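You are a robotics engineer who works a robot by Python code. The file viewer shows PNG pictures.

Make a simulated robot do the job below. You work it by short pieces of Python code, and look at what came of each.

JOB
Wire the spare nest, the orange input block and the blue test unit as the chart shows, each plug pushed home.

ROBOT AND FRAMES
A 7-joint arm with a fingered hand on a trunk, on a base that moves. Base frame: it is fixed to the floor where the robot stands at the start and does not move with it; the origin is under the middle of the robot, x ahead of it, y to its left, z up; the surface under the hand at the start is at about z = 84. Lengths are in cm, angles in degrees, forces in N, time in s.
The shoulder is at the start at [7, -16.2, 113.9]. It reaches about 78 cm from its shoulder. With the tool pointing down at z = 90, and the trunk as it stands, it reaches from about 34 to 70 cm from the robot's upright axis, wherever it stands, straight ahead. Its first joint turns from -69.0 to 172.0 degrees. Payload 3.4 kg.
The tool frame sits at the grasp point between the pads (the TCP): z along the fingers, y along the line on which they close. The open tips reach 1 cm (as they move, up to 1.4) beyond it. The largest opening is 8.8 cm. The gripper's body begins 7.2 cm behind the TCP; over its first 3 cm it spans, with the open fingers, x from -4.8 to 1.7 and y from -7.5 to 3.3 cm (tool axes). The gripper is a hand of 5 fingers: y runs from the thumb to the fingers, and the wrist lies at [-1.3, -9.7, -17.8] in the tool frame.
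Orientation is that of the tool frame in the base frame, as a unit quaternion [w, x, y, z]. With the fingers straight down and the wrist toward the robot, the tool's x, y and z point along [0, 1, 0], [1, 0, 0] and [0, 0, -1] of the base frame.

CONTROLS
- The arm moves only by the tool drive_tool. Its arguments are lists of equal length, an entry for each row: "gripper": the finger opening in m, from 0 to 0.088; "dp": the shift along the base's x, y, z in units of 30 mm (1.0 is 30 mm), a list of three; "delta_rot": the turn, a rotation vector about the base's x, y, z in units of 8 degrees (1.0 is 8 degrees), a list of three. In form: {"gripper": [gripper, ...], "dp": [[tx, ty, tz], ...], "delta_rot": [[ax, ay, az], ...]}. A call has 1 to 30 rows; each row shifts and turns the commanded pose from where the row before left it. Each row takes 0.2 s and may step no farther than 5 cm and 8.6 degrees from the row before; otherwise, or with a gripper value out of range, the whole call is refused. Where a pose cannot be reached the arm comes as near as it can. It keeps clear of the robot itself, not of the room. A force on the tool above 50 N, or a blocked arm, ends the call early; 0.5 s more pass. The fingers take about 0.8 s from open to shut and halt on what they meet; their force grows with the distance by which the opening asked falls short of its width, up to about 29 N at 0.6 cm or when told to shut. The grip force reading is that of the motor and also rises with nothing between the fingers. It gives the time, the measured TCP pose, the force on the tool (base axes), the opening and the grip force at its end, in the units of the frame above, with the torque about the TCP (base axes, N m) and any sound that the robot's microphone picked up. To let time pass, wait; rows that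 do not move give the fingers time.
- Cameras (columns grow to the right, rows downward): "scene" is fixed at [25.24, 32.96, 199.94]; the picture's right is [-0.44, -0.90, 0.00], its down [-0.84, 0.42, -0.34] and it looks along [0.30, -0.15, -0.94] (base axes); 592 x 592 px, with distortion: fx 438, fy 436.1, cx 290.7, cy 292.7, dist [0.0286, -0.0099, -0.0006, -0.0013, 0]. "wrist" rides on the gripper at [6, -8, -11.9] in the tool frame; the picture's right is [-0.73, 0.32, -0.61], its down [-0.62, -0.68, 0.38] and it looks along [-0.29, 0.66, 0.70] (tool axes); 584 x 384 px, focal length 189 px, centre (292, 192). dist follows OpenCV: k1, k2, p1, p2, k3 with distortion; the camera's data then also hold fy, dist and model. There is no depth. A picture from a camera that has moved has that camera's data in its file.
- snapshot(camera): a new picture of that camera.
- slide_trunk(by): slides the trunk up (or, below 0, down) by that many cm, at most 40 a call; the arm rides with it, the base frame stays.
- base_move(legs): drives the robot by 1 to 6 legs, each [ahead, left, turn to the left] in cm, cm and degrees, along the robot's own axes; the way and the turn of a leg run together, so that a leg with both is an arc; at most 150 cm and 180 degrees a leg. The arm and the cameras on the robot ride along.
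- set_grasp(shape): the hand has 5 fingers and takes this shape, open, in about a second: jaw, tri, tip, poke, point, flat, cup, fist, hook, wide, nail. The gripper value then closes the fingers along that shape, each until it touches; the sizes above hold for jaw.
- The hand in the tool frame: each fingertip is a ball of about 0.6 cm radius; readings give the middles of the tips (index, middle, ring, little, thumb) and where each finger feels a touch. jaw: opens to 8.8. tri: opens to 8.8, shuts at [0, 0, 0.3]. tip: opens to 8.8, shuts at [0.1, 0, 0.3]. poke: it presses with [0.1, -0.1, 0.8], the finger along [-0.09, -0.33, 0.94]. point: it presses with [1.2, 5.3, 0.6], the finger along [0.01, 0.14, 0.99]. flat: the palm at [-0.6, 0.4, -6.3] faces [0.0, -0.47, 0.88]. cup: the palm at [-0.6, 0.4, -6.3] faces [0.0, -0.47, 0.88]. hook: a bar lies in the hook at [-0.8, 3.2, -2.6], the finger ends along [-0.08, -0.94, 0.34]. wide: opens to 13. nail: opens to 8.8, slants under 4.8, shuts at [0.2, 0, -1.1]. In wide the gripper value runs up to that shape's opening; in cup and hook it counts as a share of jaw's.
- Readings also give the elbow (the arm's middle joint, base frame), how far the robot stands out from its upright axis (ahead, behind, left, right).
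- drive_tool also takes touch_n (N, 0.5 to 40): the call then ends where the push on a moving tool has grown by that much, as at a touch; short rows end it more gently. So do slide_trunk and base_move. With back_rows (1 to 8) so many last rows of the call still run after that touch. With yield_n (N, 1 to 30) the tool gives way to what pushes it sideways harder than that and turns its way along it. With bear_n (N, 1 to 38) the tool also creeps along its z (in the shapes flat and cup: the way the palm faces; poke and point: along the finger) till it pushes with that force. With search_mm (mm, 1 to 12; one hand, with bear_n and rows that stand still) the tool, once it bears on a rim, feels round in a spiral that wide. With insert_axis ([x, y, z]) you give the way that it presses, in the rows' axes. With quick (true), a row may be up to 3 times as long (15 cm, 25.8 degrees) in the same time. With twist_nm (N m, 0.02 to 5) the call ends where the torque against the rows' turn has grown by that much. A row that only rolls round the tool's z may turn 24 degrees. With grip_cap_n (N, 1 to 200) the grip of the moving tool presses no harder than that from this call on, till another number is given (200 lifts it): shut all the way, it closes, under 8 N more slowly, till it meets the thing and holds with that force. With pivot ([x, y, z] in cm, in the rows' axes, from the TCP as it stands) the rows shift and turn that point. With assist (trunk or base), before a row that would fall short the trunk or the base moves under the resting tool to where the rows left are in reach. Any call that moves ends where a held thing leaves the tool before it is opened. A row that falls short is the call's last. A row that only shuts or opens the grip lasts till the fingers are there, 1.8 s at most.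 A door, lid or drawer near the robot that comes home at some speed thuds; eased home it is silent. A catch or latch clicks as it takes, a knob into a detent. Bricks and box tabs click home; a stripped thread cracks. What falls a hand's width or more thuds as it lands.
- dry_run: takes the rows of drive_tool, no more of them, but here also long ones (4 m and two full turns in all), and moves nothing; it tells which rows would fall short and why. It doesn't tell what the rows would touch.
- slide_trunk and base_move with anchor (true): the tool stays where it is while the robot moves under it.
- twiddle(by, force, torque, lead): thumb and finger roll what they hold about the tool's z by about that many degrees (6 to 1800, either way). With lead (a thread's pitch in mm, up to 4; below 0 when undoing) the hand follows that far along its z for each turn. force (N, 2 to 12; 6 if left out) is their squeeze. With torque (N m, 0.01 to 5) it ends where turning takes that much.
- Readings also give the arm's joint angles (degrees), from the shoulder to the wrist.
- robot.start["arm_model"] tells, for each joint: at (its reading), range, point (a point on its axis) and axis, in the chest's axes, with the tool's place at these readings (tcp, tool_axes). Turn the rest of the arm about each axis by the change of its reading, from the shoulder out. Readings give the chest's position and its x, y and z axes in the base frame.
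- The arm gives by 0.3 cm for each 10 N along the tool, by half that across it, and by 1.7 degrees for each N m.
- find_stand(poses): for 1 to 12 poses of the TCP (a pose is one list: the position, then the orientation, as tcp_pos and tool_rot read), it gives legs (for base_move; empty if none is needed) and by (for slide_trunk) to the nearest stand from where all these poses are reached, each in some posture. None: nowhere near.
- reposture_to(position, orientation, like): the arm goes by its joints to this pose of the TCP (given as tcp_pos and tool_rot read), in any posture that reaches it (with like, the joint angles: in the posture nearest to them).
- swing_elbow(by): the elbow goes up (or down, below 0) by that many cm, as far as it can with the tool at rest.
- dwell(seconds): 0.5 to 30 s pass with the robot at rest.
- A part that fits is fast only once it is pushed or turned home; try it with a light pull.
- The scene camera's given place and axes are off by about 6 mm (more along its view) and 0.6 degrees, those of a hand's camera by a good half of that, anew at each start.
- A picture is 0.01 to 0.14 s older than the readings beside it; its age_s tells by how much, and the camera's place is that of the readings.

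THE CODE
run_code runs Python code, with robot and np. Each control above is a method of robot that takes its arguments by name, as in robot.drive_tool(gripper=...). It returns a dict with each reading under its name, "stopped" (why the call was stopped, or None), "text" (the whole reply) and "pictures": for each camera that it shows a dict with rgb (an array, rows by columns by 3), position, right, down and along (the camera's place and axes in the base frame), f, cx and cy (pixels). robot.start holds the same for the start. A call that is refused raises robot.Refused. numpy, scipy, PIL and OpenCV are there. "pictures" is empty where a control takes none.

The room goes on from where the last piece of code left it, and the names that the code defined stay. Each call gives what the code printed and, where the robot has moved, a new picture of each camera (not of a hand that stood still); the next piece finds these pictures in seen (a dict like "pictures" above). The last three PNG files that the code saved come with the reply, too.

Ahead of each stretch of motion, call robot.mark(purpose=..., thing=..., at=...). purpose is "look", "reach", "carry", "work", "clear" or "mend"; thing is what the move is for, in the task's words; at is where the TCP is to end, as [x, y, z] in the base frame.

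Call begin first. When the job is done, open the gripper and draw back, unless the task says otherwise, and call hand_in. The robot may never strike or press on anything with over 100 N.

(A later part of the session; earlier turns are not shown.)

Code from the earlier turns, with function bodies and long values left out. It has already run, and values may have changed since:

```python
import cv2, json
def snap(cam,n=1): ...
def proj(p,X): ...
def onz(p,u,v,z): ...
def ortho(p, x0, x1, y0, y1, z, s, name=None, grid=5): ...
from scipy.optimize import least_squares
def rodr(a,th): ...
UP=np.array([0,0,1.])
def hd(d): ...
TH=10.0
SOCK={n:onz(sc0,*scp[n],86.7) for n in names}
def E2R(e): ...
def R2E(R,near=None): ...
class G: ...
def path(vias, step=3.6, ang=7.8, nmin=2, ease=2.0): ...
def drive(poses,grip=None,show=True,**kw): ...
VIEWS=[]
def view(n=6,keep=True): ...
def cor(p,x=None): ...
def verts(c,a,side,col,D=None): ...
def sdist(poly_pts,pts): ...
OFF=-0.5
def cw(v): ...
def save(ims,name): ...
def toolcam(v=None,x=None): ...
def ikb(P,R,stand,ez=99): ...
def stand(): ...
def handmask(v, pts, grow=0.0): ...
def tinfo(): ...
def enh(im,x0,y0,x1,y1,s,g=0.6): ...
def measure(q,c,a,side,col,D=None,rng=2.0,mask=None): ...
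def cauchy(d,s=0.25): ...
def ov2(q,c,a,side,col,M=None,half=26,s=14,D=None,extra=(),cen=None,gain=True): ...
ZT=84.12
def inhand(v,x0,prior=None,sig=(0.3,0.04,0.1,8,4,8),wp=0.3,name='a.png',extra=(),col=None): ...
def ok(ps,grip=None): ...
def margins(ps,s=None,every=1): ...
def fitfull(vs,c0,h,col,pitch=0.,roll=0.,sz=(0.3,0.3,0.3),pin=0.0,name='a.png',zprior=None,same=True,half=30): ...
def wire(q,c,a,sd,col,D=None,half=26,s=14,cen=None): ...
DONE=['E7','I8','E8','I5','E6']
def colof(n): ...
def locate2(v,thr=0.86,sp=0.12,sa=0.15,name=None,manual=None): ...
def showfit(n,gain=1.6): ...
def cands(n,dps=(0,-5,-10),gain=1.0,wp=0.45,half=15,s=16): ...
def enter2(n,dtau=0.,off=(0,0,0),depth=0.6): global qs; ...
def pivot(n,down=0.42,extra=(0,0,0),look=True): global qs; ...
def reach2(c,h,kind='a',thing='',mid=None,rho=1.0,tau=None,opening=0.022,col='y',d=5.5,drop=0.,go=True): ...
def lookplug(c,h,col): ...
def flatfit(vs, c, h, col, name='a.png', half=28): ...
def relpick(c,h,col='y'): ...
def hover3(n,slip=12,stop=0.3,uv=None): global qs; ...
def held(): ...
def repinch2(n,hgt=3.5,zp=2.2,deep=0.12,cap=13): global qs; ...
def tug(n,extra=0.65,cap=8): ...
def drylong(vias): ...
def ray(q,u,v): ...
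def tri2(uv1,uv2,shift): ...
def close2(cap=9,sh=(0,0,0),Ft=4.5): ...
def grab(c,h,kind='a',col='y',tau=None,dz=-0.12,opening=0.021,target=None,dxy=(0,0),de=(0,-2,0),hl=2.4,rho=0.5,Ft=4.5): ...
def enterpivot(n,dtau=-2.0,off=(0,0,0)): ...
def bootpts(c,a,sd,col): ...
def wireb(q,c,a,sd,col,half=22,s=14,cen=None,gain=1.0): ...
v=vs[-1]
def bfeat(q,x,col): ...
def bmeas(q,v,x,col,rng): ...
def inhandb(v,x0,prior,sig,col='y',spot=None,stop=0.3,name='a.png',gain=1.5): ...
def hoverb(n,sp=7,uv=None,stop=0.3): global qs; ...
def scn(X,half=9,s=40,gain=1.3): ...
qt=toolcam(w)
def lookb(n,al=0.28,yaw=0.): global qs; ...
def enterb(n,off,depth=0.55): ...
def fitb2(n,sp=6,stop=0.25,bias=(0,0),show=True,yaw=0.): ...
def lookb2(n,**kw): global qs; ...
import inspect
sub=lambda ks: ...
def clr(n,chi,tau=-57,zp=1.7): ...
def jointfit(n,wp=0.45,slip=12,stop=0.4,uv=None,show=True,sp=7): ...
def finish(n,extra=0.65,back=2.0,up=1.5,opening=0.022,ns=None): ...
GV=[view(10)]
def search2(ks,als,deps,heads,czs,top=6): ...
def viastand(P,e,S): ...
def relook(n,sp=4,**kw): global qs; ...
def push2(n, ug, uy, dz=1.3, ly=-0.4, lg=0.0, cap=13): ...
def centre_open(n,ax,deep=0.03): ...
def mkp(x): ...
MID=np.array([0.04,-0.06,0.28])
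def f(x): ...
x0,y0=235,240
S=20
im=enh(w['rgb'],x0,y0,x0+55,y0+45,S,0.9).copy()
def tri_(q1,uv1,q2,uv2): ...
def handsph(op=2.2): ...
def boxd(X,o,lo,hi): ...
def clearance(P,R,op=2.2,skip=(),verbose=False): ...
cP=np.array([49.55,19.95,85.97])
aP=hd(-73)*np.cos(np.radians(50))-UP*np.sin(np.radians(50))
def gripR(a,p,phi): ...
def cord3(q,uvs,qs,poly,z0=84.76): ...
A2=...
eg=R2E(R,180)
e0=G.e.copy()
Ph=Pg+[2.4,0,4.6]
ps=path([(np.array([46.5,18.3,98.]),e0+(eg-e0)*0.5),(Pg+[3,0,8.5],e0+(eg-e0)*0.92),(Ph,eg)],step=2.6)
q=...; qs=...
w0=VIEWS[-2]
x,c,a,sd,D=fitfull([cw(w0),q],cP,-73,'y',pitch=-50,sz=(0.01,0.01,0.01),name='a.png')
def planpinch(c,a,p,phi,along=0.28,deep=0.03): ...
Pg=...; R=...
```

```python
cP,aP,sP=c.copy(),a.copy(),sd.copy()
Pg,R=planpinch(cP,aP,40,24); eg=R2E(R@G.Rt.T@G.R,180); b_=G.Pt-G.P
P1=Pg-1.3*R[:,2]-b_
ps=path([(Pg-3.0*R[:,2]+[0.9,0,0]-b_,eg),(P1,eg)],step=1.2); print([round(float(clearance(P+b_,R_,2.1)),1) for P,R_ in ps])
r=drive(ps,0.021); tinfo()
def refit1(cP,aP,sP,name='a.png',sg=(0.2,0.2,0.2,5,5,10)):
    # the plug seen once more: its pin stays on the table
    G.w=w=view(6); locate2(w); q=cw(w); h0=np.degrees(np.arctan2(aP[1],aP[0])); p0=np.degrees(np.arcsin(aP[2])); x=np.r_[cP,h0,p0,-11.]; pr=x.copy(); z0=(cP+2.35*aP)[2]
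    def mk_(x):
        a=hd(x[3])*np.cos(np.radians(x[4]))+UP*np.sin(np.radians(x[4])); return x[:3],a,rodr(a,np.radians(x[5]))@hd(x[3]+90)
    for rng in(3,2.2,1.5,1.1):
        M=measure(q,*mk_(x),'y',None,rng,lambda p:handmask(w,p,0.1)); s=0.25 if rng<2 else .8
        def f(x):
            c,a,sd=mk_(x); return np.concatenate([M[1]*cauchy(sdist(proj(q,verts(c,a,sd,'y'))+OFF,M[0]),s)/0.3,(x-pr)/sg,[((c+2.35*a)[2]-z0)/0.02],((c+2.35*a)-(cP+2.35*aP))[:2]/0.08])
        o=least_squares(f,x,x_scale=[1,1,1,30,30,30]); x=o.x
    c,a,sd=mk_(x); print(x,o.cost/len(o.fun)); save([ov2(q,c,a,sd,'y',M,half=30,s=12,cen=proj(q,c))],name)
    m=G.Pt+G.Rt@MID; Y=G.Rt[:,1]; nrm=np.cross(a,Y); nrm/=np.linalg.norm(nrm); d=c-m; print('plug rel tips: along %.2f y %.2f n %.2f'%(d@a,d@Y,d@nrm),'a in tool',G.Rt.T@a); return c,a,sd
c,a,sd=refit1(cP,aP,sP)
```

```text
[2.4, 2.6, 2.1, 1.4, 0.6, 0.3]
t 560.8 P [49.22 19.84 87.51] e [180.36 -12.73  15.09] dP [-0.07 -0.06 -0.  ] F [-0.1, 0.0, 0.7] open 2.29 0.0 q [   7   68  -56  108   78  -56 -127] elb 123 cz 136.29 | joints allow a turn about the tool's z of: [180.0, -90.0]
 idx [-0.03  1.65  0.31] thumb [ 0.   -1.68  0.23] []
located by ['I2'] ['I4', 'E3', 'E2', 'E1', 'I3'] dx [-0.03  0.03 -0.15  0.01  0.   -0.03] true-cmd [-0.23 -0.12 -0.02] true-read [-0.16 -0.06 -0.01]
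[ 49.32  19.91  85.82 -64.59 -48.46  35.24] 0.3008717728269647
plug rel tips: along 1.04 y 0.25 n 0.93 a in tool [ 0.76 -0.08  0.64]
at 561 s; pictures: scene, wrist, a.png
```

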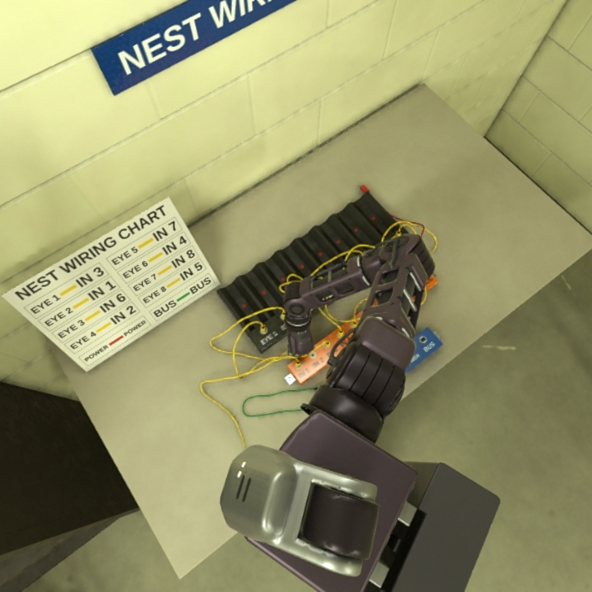

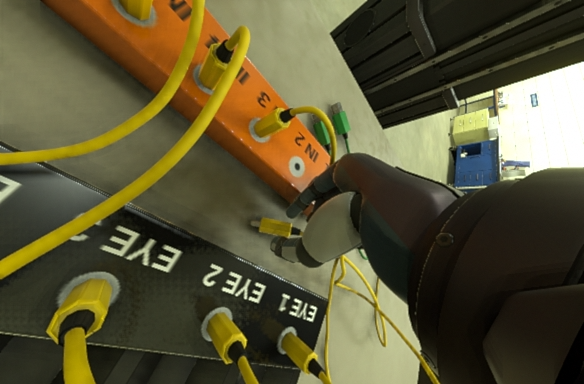

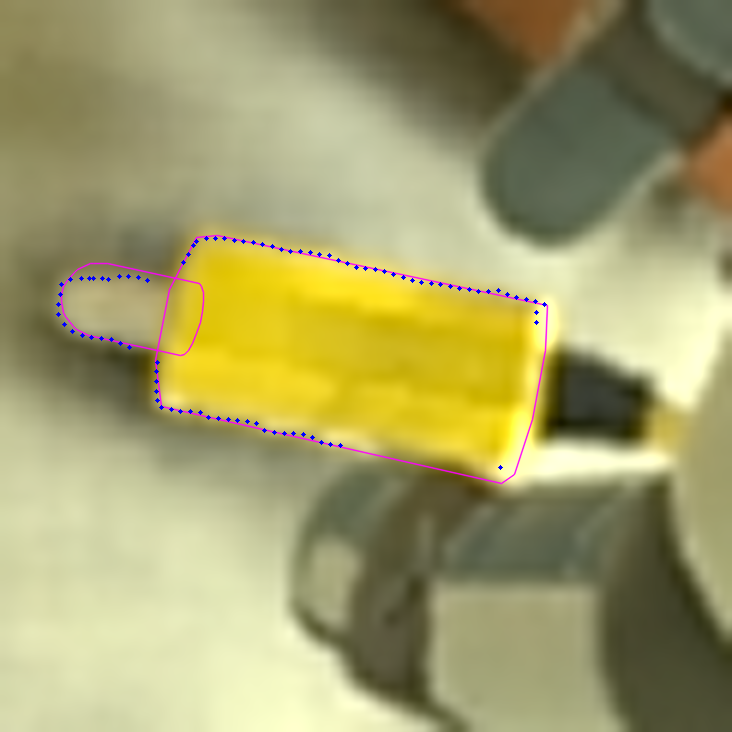

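```python
cP,aP,sP=c.copy(),a.copy(),sd.copy()
m=G.Pt+G.Rt@MID; Y=G.Rt[:,1]; nrm=np.cross(a,Y); nrm/=np.linalg.norm(nrm); sh=(c-0.28*a+0.03*nrm-0.1*Y)-m
print(sh,clearance(G.Pt+sh,G.Rt,2.1,verbose=True)); P1=G.P.copy()
r=drive([(P1+sh*k,G.R) for k in(0.2,0.55,0.87,1)],0.021,touch_n=3.0); tinfo()
c,a,sd=refit1(cP,aP,sP)
m=G.Pt+G.Rt@MID; Y=G.Rt[:,1]; nrm=np.cross(a,Y); nrm/=np.linalg.norm(nrm); d=c-m
if abs(d@nrm+0.03)<0.12 and abs(d@Y)<0.3 and 0.05<d@a<0.55:
    r=drive([(G.P,G.R)],0.0,grip_cap_n=9); tinfo()
    at=G.Rt.T@a; G.w=view(3,keep=False); G.x,G.c,G.a,G.side,_=inhand(G.w,[d@a,0,0,np.degrees(np.arctan2(at[2],at[0])),np.degrees(np.arcsin(at[1])),10],sig=(0.2,0.04,0.15,3.0,4,15),wp=0.3,name='b.png'); G.x0=G.x.copy()
```

```text
[ 0.15  0.3  -1.2 ] [(0.27, 'block', 1), (0.49, 'nest', 16), (0.85, 'I1', 11)]
t 562.2 P [49.27 20.18 86.6 ] e [180.36 -12.81  15.01] dP [0. 0. 0.] F [0.7, -0.4, 0.9] open 1.99 0.0 q [   8   66  -56  106   77  -56 -128] elb 122 cz 136.29 | touch: [[0.07, 3.01, -1.87], -, -, -, -] / joints allow a turn about the tool's z of: [180.0, -100.0] / stopped in row 4: the force on the tool changed by as much as was asked; the commanded pose now lies on the row's line, as far along as the tool got
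STOPPED: stopped in row 4: the force on the tool changed by as much as was asked; the commanded pose now lies on the row's line, as far along as the tool got
 idx [0.01 1.67 0.44] touch [ 0.07  3.01 -1.87] rel [ 0.06  1.34 -2.31] down -1.82; thumb [ 0.   -1.68  0.23] []
located by ['I2'] ['I4', 'E3', 'E2', 'E1', 'I3'] dx [-0.03 -0.13 -0.06  0.1  -0.02 -0.07] true-cmd [-0.05 -0.17  0.08] true-read [-0.05 -0.17  0.08]
[ 49.43  19.74  85.81 -65.11 -48.39 -10.81] 0.2941315811781486
plug rel tips: along 0.66 y 0.08 n 0.14 a in tool [ 0.76 -0.07  0.64]
at 562 s; pictures: scene, wrist, a.png
```

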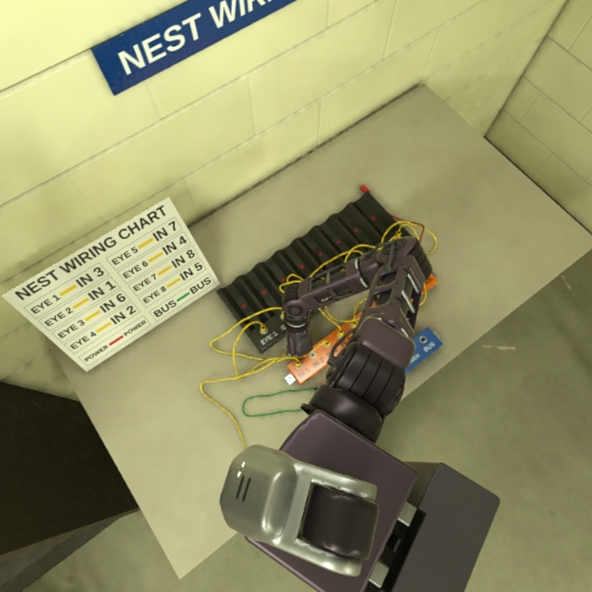

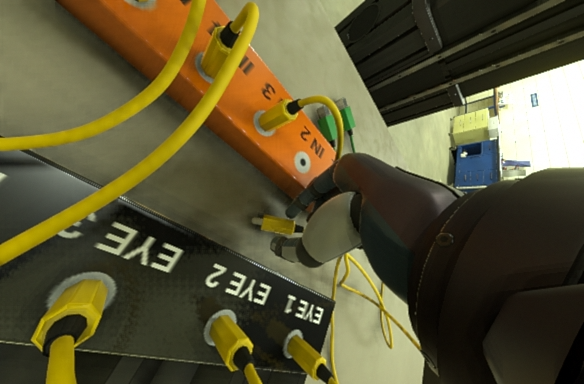

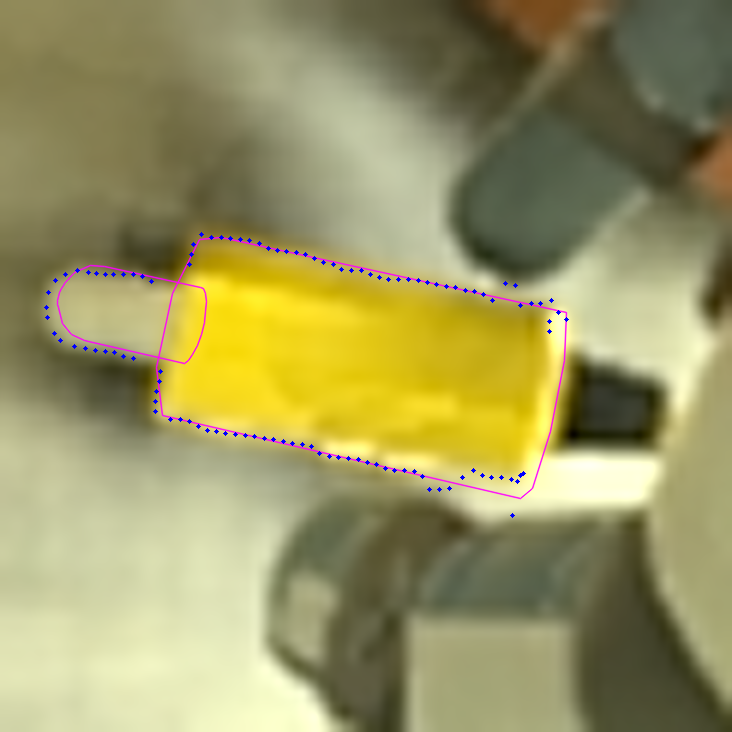

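```python
sh=0.24*a+0.17*nrm-0.12*Y; P1=G.P.copy()
r=drive([(P1+sh*k,G.R) for k in(0.15,0.6,1,1)]+[(P1+sh,G.R)],[0.017]*4+[0.0],grip_cap_n=9); tinfo()
at=G.Rt.T@a; G.w=view(4,keep=False); G.x,G.c,G.a,G.side,_=inhand(G.w,[0.42,0,0,np.degrees(np.arctan2(at[2],at[0])),np.degrees(np.arcsin(at[1])),10],sig=(0.2,0.04,0.15,3.0,4,15),wp=0.3,name='b.png'); G.x0=G.x.copy(); print(held())
```

```text
t 564.5 P [49.38 20.16 86.43] e [180.36 -12.73  15.09] dP [-0.1  -0.01  0.08] F [1.2, -0.8, 0.9] open 0.0 5.5 q [   8   66  -56  105   77  -56 -129] elb 122 cz 136.29 | mean force: [0.27, -0.08, 0.9] / joints allow a turn about the tool's z of: [180.0, -100.0]
 idx [0.21 0.46 0.39] thumb [-0.07 -0.5   0.36] []
in hand [  0.31  -0.02   0.13  45.93 -17.49  26.05] sd [2.42 1.8 ] cost 0.90 n 62 tip [ 1.74 -0.8   2.29]
False
at 565 s; pictures: scene, wrist, b.png
```

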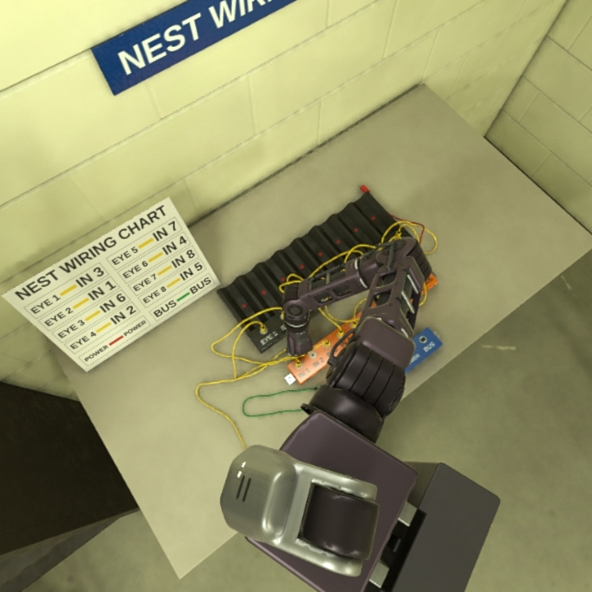

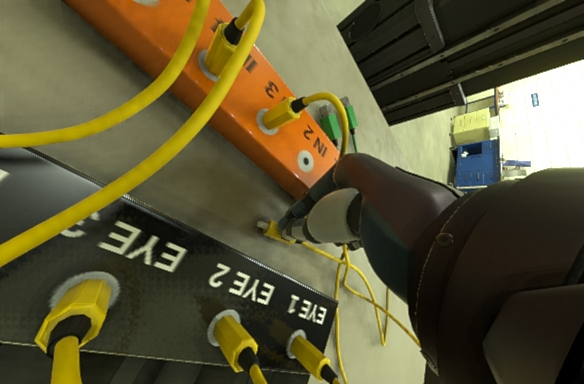

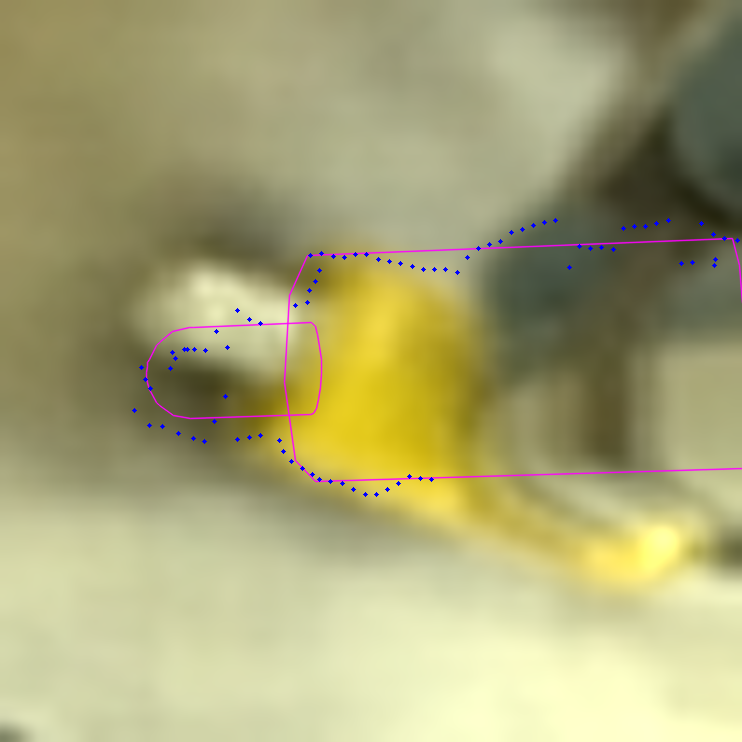

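```python
G.w=w=view(8); locate2(w); q=cw(w); qs=cor(snap('scene',8))
save([enh(w['rgb'],245,200,345,270,13,0.9)],'b.png')
A=onz(q,257.5,221.5,84.76); B=onz(q,297,241.5,84.76); print(A,B,np.linalg.norm(A-B),np.degrees(np.arctan2(*(A-B)[1::-1])))
h=np.degrees(np.arctan2(*(A-B)[1::-1])); c=A-2.35*hd(h); c,h=flatfit([q],c,h,'y',name='a.png'); 
print('from block edge %.2f, from nest %.2f'%((c-SOCK['I1'])@hd(TH)-1.9,(SOCK['E1']-c)@hd(TH)-4.3))
for tau in(0,10,20,30):
    for rho in(0,6):
        R=E2R([h%360-90,tau,rho]); P=c-0.3*hd(h)-R@MID+[0,0,0.05]; print(tau,rho,round(ikb(P,R,stand())[0]),clearance(P,R,1.8,verbose=True))
save([ortho(qs,20,64,10,55,84.76,20,grid=2)],'c.png')
```

```text
located by ['I2'] ['I4', 'E3', 'E2', 'E1', 'I3'] dx [-0.    0.03 -0.22 -0.01  0.03 -0.01] true-cmd [-0.15 -0.2   0.04] true-read [-0.05 -0.18 -0.04]
[50.34 18.25 84.76] [49.04 23.03 84.76] 4.950439047199368 -74.72306044861737
flat plug [49.77 20.72 84.77] h -76.3 roll 3.0 cost 0.21
from block edge 4.12, from nest 2.66
0 0 23 [(-1.12, 'nest', 17), (0.7, 'block', 2), (1.05, 'table', 0)]
0 6 27 [(-0.83, 'nest', 17), (0.26, 'block', 2), (0.89, 'table', 0)]
10 0 20 [(-1.13, 'nest', 17), (0.64, 'block', 2), (1.04, 'table', 0)]
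10 6 23 [(-0.83, 'nest', 17), (0.21, 'block', 2), (0.89, 'table', 0)]
20 0 16 [(-1.19, 'nest', 17), (0.53, 'block', 2), (0.68, 'E1', 19)]
20 6 17 [(-0.89, 'nest', 17), (0.13, 'block', 2), (0.88, 'table', 0)]
30 0 11 [(-1.16, 'nest', 17), (0.4, 'block', 2), (0.48, 'E1', 19)]
30 6 15 [(-0.91, 'nest', 17), (0.06, 'block', 2), (0.88, 'table', 0)]
at 573 s; pictures: b.png, a.png, c.png
```

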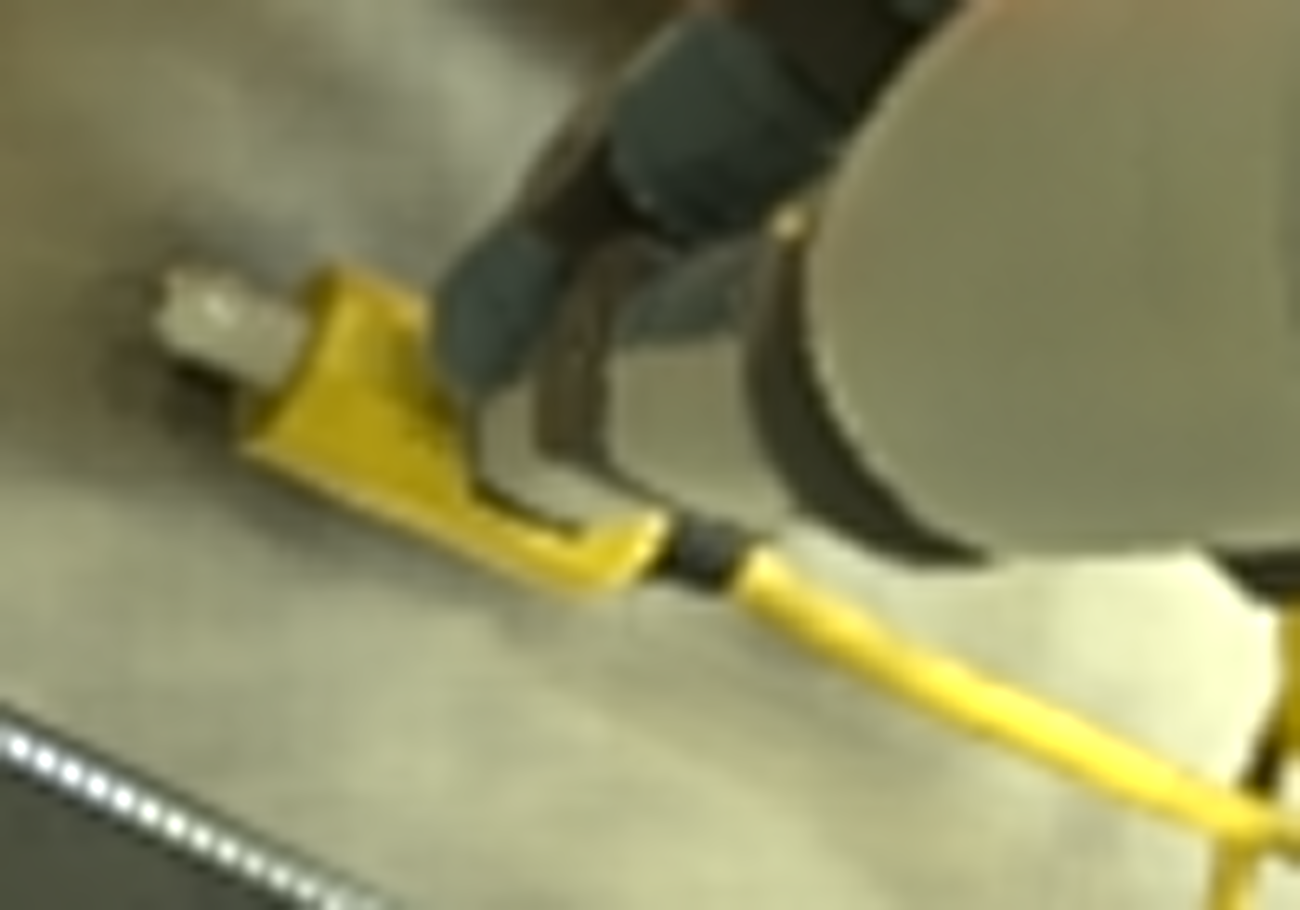

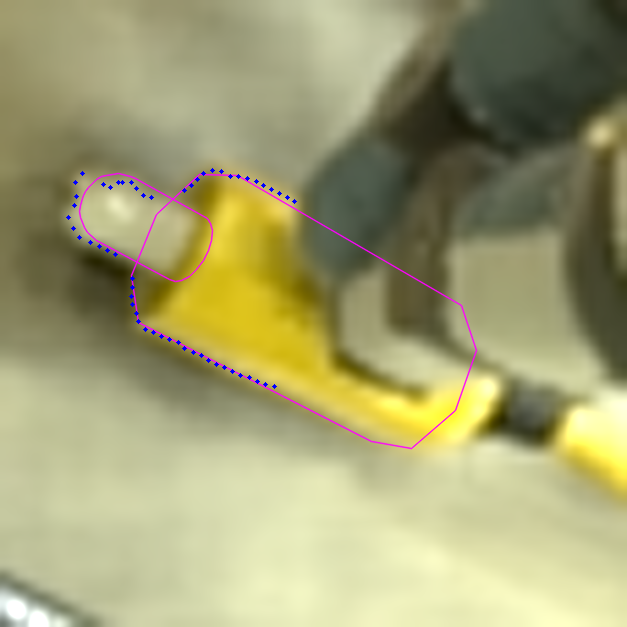

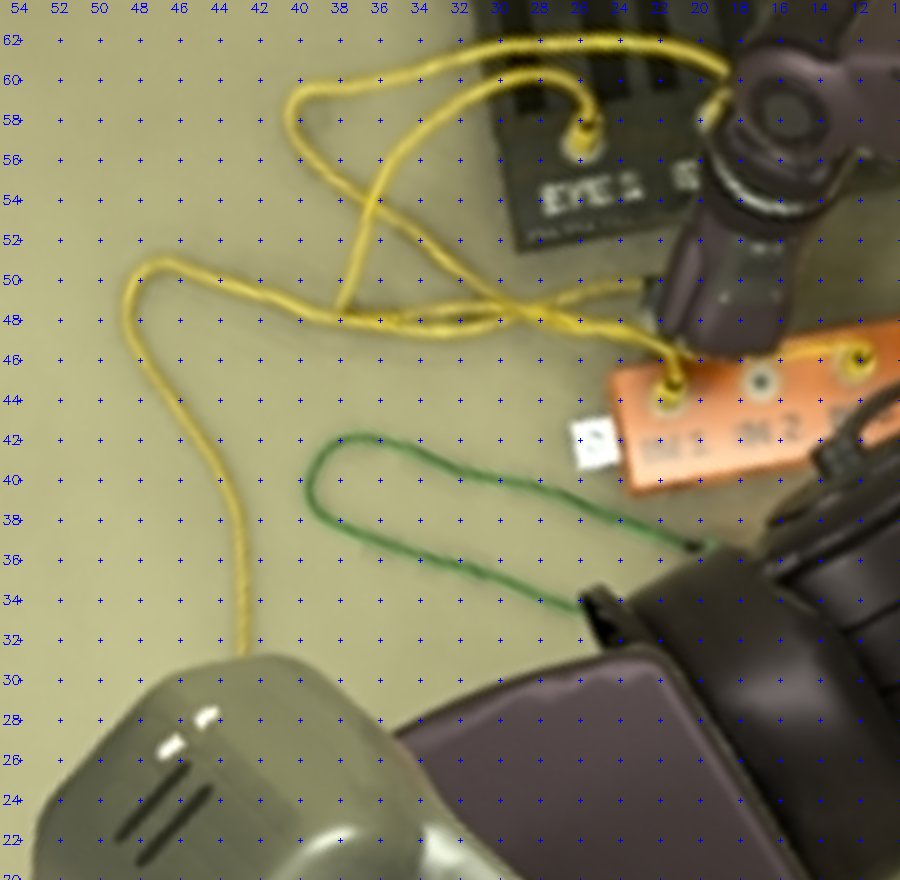

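```python
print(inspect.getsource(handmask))
v=GV[4] if False else [v for v in VIEWS if v['t']>515][0]; print(v['t'],v['tips'][[0,4]])
qt=toolcam(v); x0,y0,S=260,140,8
im=enh(v['rgb'],x0,y0,x0+150,y0+140,S,0.7).copy()
for z in range(1,-9,-1):
    for y in range(-6,5):
        u=(proj(qt,np.array([0.,y,z]))-[x0,y0])*S; cv2.circle(im,tuple(int(t) for t in u),2,(0,0,255),-1)
        cv2.putText(im,'%d,%d'%(y,z),tuple(int(t) for t in u+[3,-3]),0,0.33,(255,0,0),1)
save([im],'a.png')
# nest's front top edge and block's rear top edge in the present view
im=enh(w['rgb'],150,130,350,320,5,0.8).copy()
for o_,offs,z in((SOCK['E1'],(-4.3,),87.41),(SOCK['I1'],(1.9,),87.22)):
    for d in offs:
        L=np.array([o_*[1,1,0]+d*hd(TH)+s*hd(TH+90)+[0,0,z] for s in(2.6,-12)]); cv2.polylines(im,[np.round((proj(q,L)-[150,130])*5).astype(np.int32)],False,(0,255,0),1)
save([im],'b.png')
```

```text
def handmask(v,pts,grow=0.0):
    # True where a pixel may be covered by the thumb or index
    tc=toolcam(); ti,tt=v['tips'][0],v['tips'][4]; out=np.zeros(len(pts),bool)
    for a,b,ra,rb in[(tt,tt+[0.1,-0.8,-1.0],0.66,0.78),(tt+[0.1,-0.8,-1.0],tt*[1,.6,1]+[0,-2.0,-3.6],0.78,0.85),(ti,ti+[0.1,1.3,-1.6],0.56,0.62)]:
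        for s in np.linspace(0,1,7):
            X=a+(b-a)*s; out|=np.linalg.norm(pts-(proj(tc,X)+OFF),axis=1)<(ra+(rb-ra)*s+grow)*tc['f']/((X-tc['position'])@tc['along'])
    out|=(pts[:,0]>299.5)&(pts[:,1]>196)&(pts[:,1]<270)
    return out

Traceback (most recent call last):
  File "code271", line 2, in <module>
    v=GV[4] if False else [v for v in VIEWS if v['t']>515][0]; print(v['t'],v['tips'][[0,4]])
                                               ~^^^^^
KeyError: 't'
at 573 s; pictures: none, as the robot has not moved
```

```python
v=[v for v in VIEWS if v.get('t',0)>515][0]; print(v['t'],v['tips'][[0,4]])
qt=toolcam(v); x0,y0,S=260,140,8
im=enh(v['rgb'],x0,y0,x0+150,y0+140,S,0.7).copy()
for z in range(1,-9,-1):
    for y in range(-6,5):
        u=(proj(qt,np.array([0.,y,z]))-[x0,y0])*S; cv2.circle(im,tuple(int(t) for t in u),2,(0,0,255),-1)
        cv2.putText(im,'%d,%d'%(y,z),tuple(int(t) for t in u+[3,-3]),0,0.33,(255,0,0),1)
save([im],'a.png')
im=enh(w['rgb'],150,130,350,320,5,0.8).copy()
for o_,offs,z in((SOCK['E1'],(-4.3,),87.41),(SOCK['I1'],(1.9,),87.22)):
    for d in offs:
        L=np.array([o_*[1,1,0]+d*hd(TH)+s*hd(TH+90)+[0,0,z] for s in(2.6,-12)]); cv2.polylines(im,[np.round((proj(q,L)-[150,130])*5).astype(np.int32)],False,(0,255,0),1)
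save([im],'b.png')
```

```text
518.0 [[ 0.03  1.68  0.27]
 [ 0.04 -1.79  0.2 ]]
at 573 s; pictures: a.png, b.png
```

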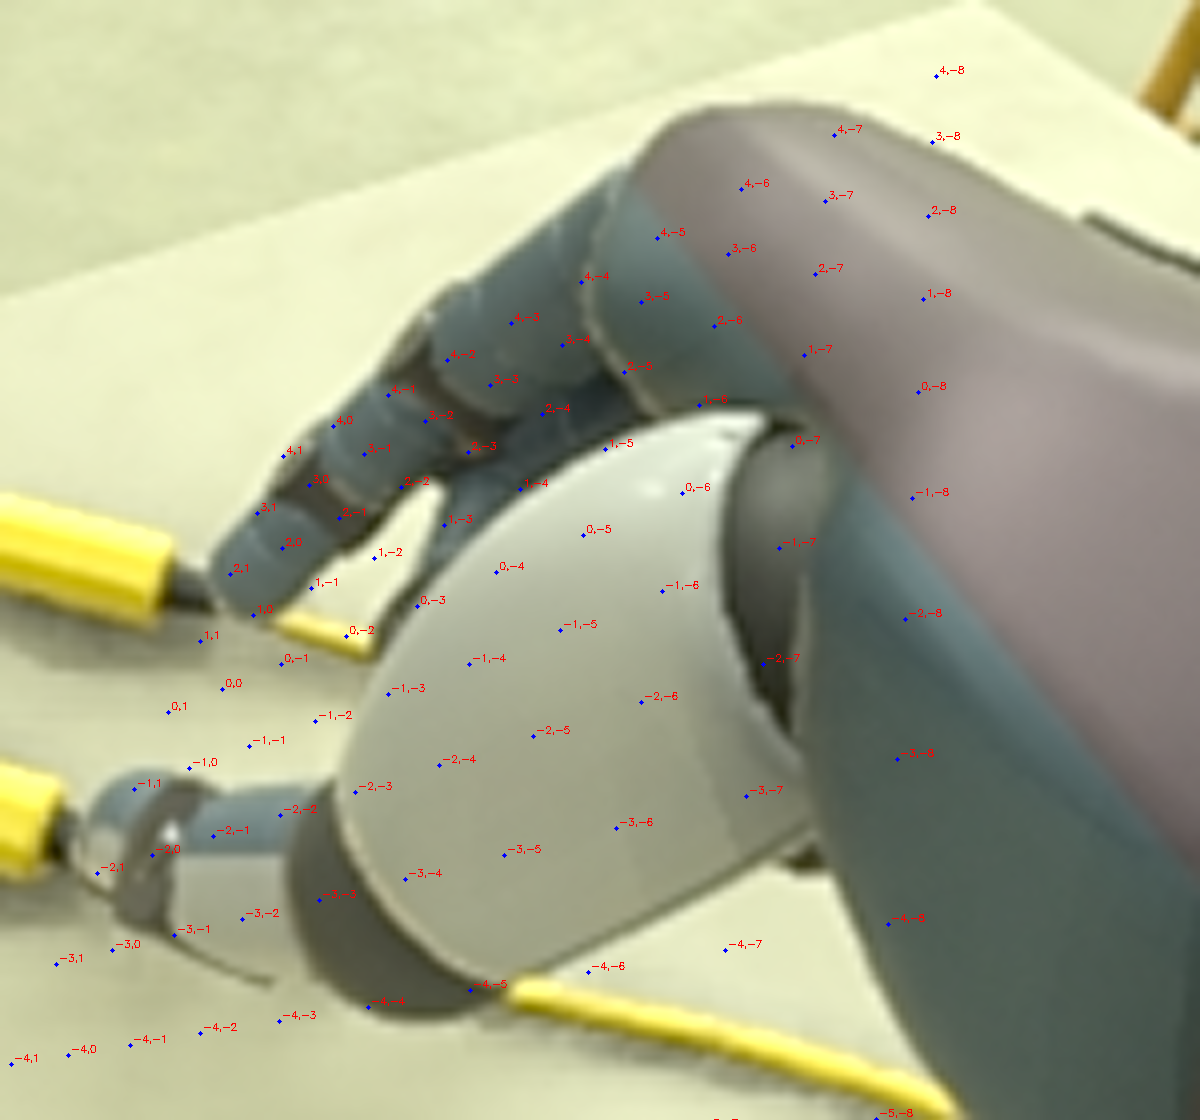

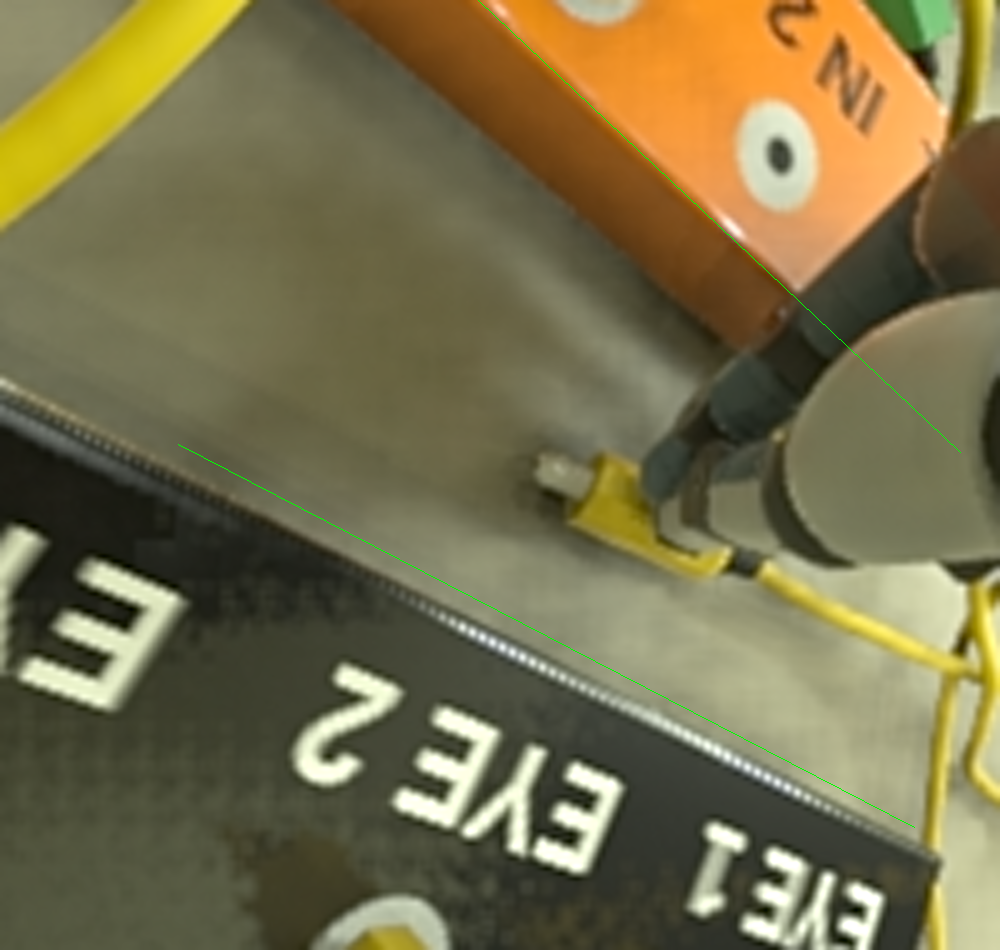

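```python
def handsph(op=2.2):
    d=(op-2.2)/2
    S=[((0,1.65+d,0.3),0.62),((0,2.2+0.85*d,-0.8),0.6),((0,2.45+0.7*d,-1.8),0.62),((0.1,2.7+0.55*d,-2.7),0.72),((0.2,2.8+0.3*d,-4.2),0.85),((0.3,2.6,-6.2),1.3),
       ((-1.3,2.2,-2.7),0.8),((-1.2,0.8,-3.3),0.75),((-0.65,-0.22,-4.92),0.62),((-1.3,2.4,-5.2),1.0),((-2.6,1.9,-3.2),0.85),((-2.4,0.5,-3.9),0.75),((-2.6,2.2,-5.5),1.0),((-3.9,1.4,-4.2),0.85),((-3.5,0.2,-4.7),0.75),((-3.8,1.6,-6.3),1.0),
       ((0,-1.76-d,0.22),0.62),((0,-2.17-0.85*d,-1.0),0.66),((0.1,-2.57-0.7*d,-2.3),0.76),((0.2,-2.9-0.55*d,-3.6),1.05),((0.3,-2.8,-5.8),1.35),((0,-3,-8.5),2.0),((-1.4,-0.5,-8.5),3.0),((-1.3,-5,-12.5),3.6),((-1.3,-9.7,-17.8),4.5),((6,-8,-11.9),2.0),((3.5,-7.5,-13),1.2)]
    return np.array([s[0] for s in S],float),np.array([s[1] for s in S])
def clearance(P,R,op=2.2,skip=(),verbose=False):
    C,r=handsph(op); X=P+C@R.T; out={}
    out['block']=boxd(X,SOCK['I1']*[1,1,0],np.array([-4.2,-45.6,80]),np.array([2.05,2.6,87.22]))-r
    out['nest']=boxd(X,SOCK['E1']*[1,1,0],np.array([-3.95,-50.3,80]),np.array([17,3.6,87.41]))-r
    out['blue']=boxd(X,SOCK['BP']*[1,1,0],np.array([-3.9,-9.3,80]),np.array([1.9,3.3,87.61]))-r
    for k in DONE:
        if k in skip: continue
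        d=X-SOCK[k]; out[k]=np.hypot(np.maximum(np.linalg.norm(d[:,:2],axis=1)-(0.7 if colof(k)=='y' else 0.9),0),np.maximum(d[:,2]-3.6,0))-r
    tb=X[:,2]-ZT-r; tb[[0,16]]+=1; tb[[1,17]]+=0.5; out['table']=tb
    b=sorted((v.min(),k,int(v.argmin())) for k,v in out.items())
    return [(round(float(x[0]),2),x[1],x[2]) for x in b[:3]] if verbose else round(float(b[0][0]),2)
print('at the touch',clearance(np.array([49.22,20.01,86.68]),E2R([180.36,-12.81,15.01]),2.2,verbose=True),clearance(np.array([44.65,18.85,89.65]),E2R([113.57,-25.78,23.3]),2.2,verbose=True))
c=np.array([49.74,20.85,84.76]); h=283.7
for tau in(25,32,38):
    for chi in(188,194):
      for rho in(0,4):
        for lat in(0.0,0.45):
            R=E2R([chi,tau,rho]); P=c-0.3*hd(h)-R@MID+[0,0,0.0]+lat*hd(190); print(tau,chi,rho,lat,round(ikb(P,R,stand())[0]),clearance(P,R,1.8,verbose=True))
```

```text
at the touch [(0.07, 'block', 2), (0.77, 'I1', 12), (1.32, 'nest', 16)] [(-0.4, 'I1', 2), (0.91, 'block', 0), (3.1, 'I3', 17)]
25 188 0 0.0 14 [(-0.13, 'nest', 18), (0.64, 'block', 3), (0.98, 'table', 0)]
25 188 0 0.45 14 [(0.12, 'nest', 19), (0.21, 'block', 3), (0.98, 'table', 0)]
25 188 4 0.0 17 [(0.04, 'nest', 18), (0.44, 'block', 3), (0.88, 'table', 0)]
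25 188 4 0.45 17 [(-0.01, 'block', 3), (0.42, 'nest', 19), (0.71, 'I1', 5)]
25 194 0 0.0 14 [(-0.03, 'nest', 19), (0.53, 'block', 3), (0.98, 'table', 0)]
25 194 0 0.45 14 [(0.09, 'block', 3), (0.22, 'nest', 19), (0.78, 'I1', 5)]
25 194 4 0.0 15 [(0.15, 'nest', 18), (0.32, 'block', 3), (0.81, 'I1', 5)]
25 194 4 0.45 15 [(-0.13, 'block', 3), (0.37, 'I1', 5), (0.53, 'nest', 19)]
32 188 0 0.0 12 [(-0.29, 'nest', 19), (0.63, 'block', 3), (0.98, 'table', 0)]
32 188 0 0.45 11 [(-0.05, 'nest', 19), (0.18, 'block', 3), (0.98, 'table', 0)]
32 188 4 0.0 13 [(-0.02, 'nest', 19), (0.46, 'block', 3), (0.88, 'table', 0)]
32 188 4 0.45 14 [(0.01, 'block', 3), (0.25, 'nest', 19), (0.88, 'table', 0)]
32 194 0 0.0 11 [(-0.2, 'nest', 19), (0.48, 'block', 3), (0.98, 'table', 0)]
32 194 0 0.45 12 [(0.03, 'block', 3), (0.1, 'nest', 19), (0.97, 'I1', 5)]
32 194 4 0.0 12 [(0.09, 'nest', 19), (0.3, 'block', 3), (0.88, 'table', 0)]
32 194 4 0.45 12 [(-0.15, 'block', 3), (0.41, 'nest', 19), (0.61, 'I1', 5)]
38 188 0 0.0 9 [(-0.49, 'nest', 19), (0.64, 'block', 3), (0.89, 'table', 13)]
38 188 0 0.45 9 [(-0.2, 'nest', 19), (0.19, 'block', 3), (0.89, 'table', 13)]
38 188 4 0.0 10 [(-0.22, 'nest', 19), (0.48, 'block', 3), (0.77, 'table', 10)]
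38 188 4 0.45 11 [(0.03, 'block', 3), (0.09, 'nest', 19), (0.77, 'table', 10)]
38 194 0 0.0 9 [(-0.36, 'nest', 19), (0.46, 'block', 3), (0.89, 'table', 13)]
38 194 0 0.45 9 [(0.0, 'nest', 19), (0.01, 'block', 3), (0.89, 'table', 13)]
38 194 4 0.0 9 [(-0.07, 'nest', 19), (0.27, 'block', 9), (0.77, 'table', 10)]
38 194 4 0.45 9 [(-0.15, 'block', 3), (0.29, 'nest', 19), (0.77, 'table', 10)]
at 573 s; pictures: none, as the robot has not moved
```

```python
eg=np.array([193.7,32,2.5]); R=E2R(eg); Pg=c-0.3*hd(h)-R@MID+0.15*hd(190); b_=G.Pt-G.P; ec=R2E(R@G.Rt.T@G.R,194)
e0=G.e.copy(); P1=Pg-1.2*R[:,2]+[0,0,0.7]-b_
ps=path([(G.P+[0.2,0.4,0.9],e0+(ec-e0)*0.3),(P1,ec)],step=1.2,ang=6.5); print([clearance(P+b_,R_,1.8) for P,R_ in ps],margins(ps).round())
if ok(ps,0.018):
    r=drive(ps,0.018); tinfo()
    G.w=w=view(8); locate2(w); q=cw(w); c,h=flatfit([q],c,h,'y'); h%=360; save([enh(w['rgb'],150,100,450,340,4,0.8)],'b.png')
    print('from block edge %.2f, from nest %.2f'%((c-SOCK['I1'])@hd(TH)-2.05,(SOCK['E1']-c)@hd(TH)-3.95))
```

```text
[0.3, 0.76, 1.0, 1.07, 1.06, 0.98, 0.85, 0.79, 0.74] [38. 34. 30. 26. 22. 19. 15. 12. 11.]
9 rows: every row is in reach
t 577.3 P [49.45 22.19 86.65] e [194.09  32.07   2.56] dP [0.08 0.11 0.  ] F [1.4, -0.3, 0.2] open 1.76 0.1 q [  57   37 -116   84   91  -81  -99] elb 121 cz 136.34 | joints allow a turn about the tool's z of: [140.0, -40.0]
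 idx [-0.01  1.47  0.28] thumb [-0.01 -1.46  0.3 ] []
located by ['I2', 'BP'] ['I8', 'I5', 'OP', 'I4', 'I7', 'E3', 'I6', 'E2', 'I3'] dx [-0.06 -0.17 -0.02 -0.1   0.11  0.02] true-cmd [ 0.02 -0.15  0.03] true-read [-0.07 -0.26  0.03]
flat plug [49.41 21.06 84.77] h 294.0 roll -1.7 cost 0.25
from block edge 3.68, from nest 3.30
at 577 s; pictures: scene, wrist, a.png, b.png
```

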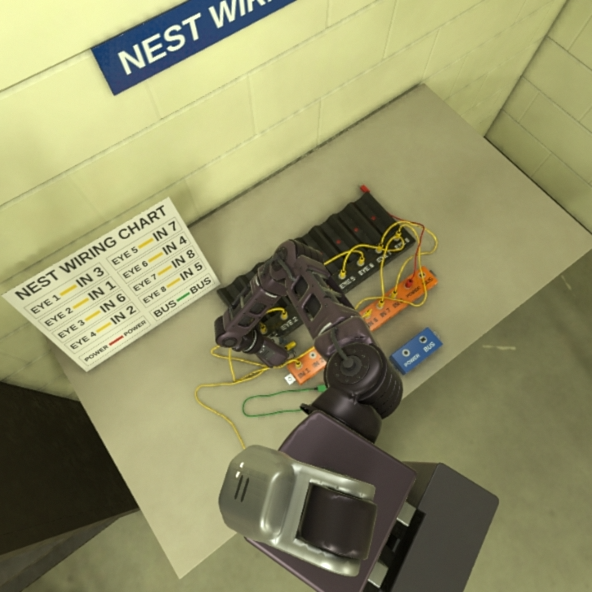

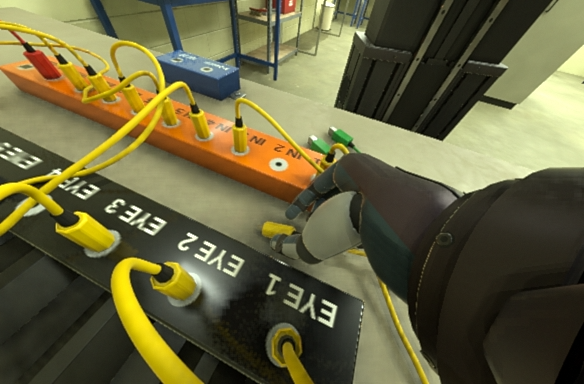

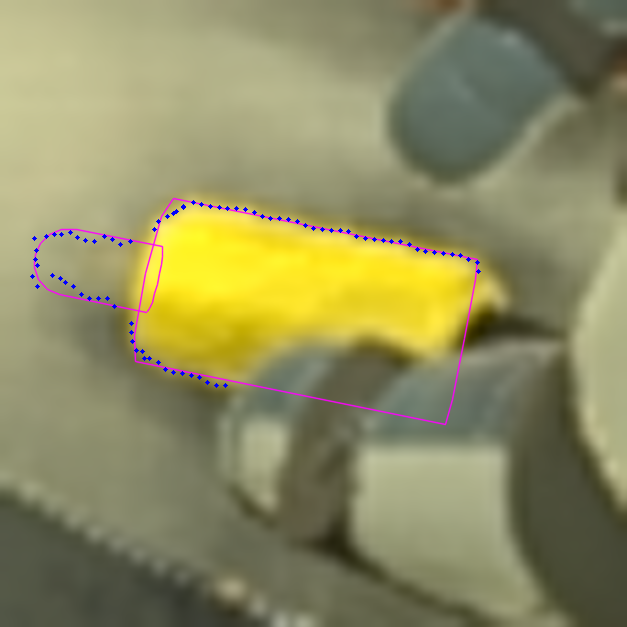

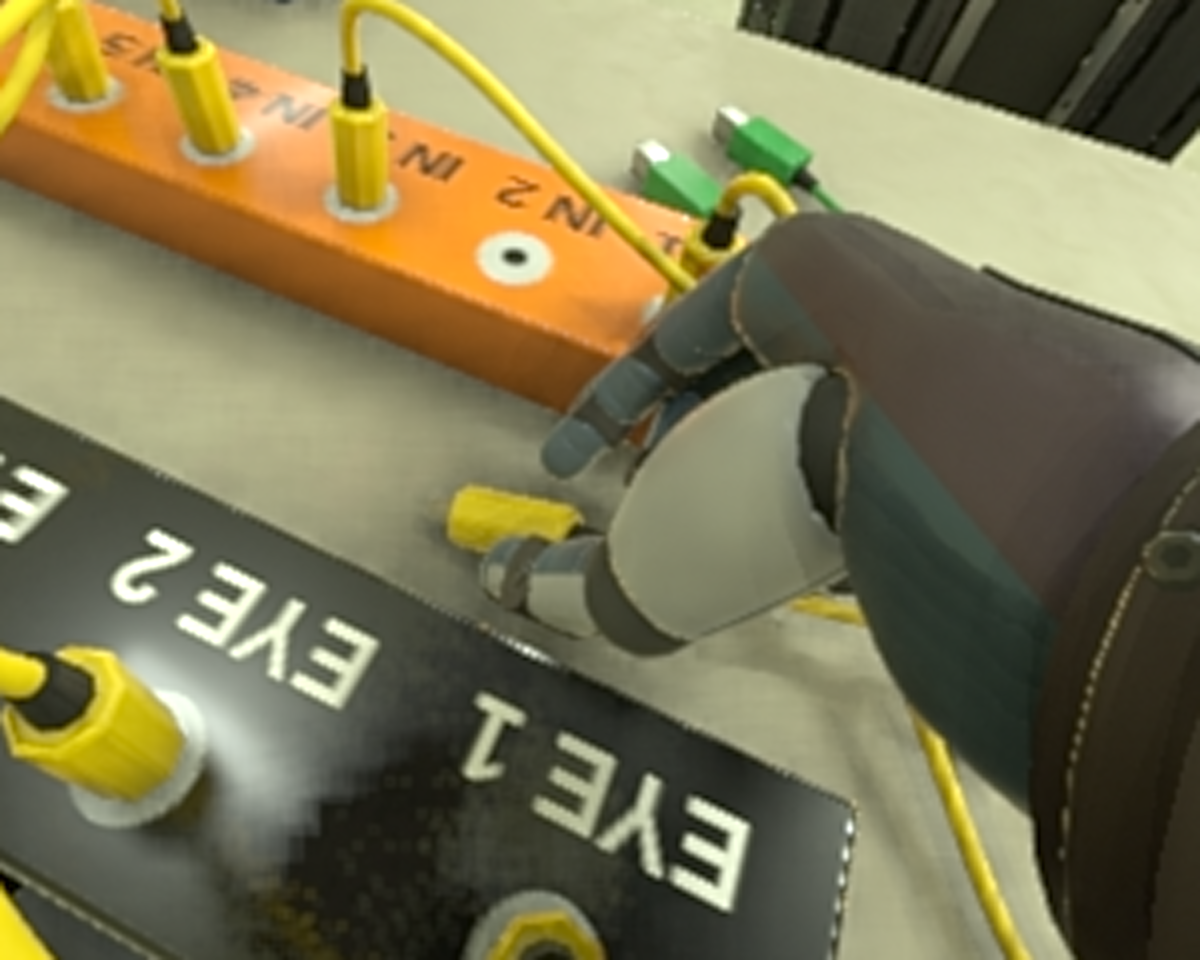

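```python
c=c-0.07*hd(h)
for chi in(194,198,202):
    for tau in(32,36):
        R=E2R([chi,tau,1.0]); P=c-0.3*hd(h)-R@MID; print(chi,tau,round(ikb(P,R,stand())[0]),clearance(P,R,1.8,verbose=True))
eg=np.array([197,35,1.0]); R=E2R(eg); Pg=c-0.3*hd(h)-R@MID+[0,0,-0.06]+0.03*hd(190); b_=G.Pt-G.P; ec=R2E(R@G.Rt.T@G.R,194); G.pick=(c.copy(),h,Pg.copy(),R)
ps=path([(Pg-0.5*R[:,2]+[0,0,0.4]-b_,ec),(Pg-b_,ec)],step=0.6,ang=3,ease=2); print([clearance(P+b_,R_,1.8) for P,R_ in ps])
r=drive(ps,0.018,touch_n=5.0); tinfo(); rel=relpick(c,h)
```

```text
194 32 12 [(0.08, 'block', 3), (0.11, 'nest', 19), (0.96, 'table', 0)]
194 36 9 [(0.03, 'nest', 19), (0.07, 'block', 3), (0.95, 'table', 0)]
198 32 11 [(-0.01, 'block', 3), (0.22, 'nest', 19), (0.83, 'I1', 5)]
198 36 9 [(-0.03, 'block', 3), (0.17, 'nest', 19), (0.95, 'table', 0)]
202 32 10 [(-0.08, 'block', 3), (0.36, 'nest', 19), (0.56, 'I1', 5)]
202 36 9 [(-0.12, 'block', 3), (0.33, 'nest', 19), (0.69, 'I1', 5)]
[0.67, 0.43, 0.12, 0.03, -0.06, -0.03]
t 579.3 P [49.35 21.84 85.04] e [196.98  34.8    0.9 ] dP [0. 0. 0.] F [3.5, -1.0, 2.7] open 1.77 0.1 q [  60   30 -128   78   98  -76 -102] elb 121 cz 136.22 | touch: [-, [-0.93, 3.38, -3.51], -, -, [-0.41, -1.71, 1.05]] / joints allow a turn about the tool's z of: [140.0, -30.0] / stopped in row 6: the force on the tool changed by as much as was asked; the commanded pose now lies on the row's line, as far along as the tool got
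STOPPED: stopped in row 6: the force on the tool changed by as much as was asked; the commanded pose now lies on the row's line, as far along as the tool got
 idx [-0.01  1.47  0.28] thumb [-0.01 -1.46  0.3 ] touch [-0.41 -1.71  1.05] rel [-0.4  -0.25  0.75] down 0.84; [1]
located by ['I2'] ['I8', 'I5', 'OP', 'I4', 'I7', 'E3', 'I6', 'E2', 'I1', 'I3'] dx [-0.01 -0.13 -0.04  0.07  0.06  0.07] true-cmd [-0.11 -0.24 -0.  ] true-read [-0.11 -0.24 -0.  ]
flat plug [49.28 21.01 84.78] h 288.8 roll -3.6 cost 0.36
mid [49.28 21.45 84.8 ] plug rel: along 0.41 y 0.13 z -0.04
at 579 s; pictures: scene, wrist, a.png
```

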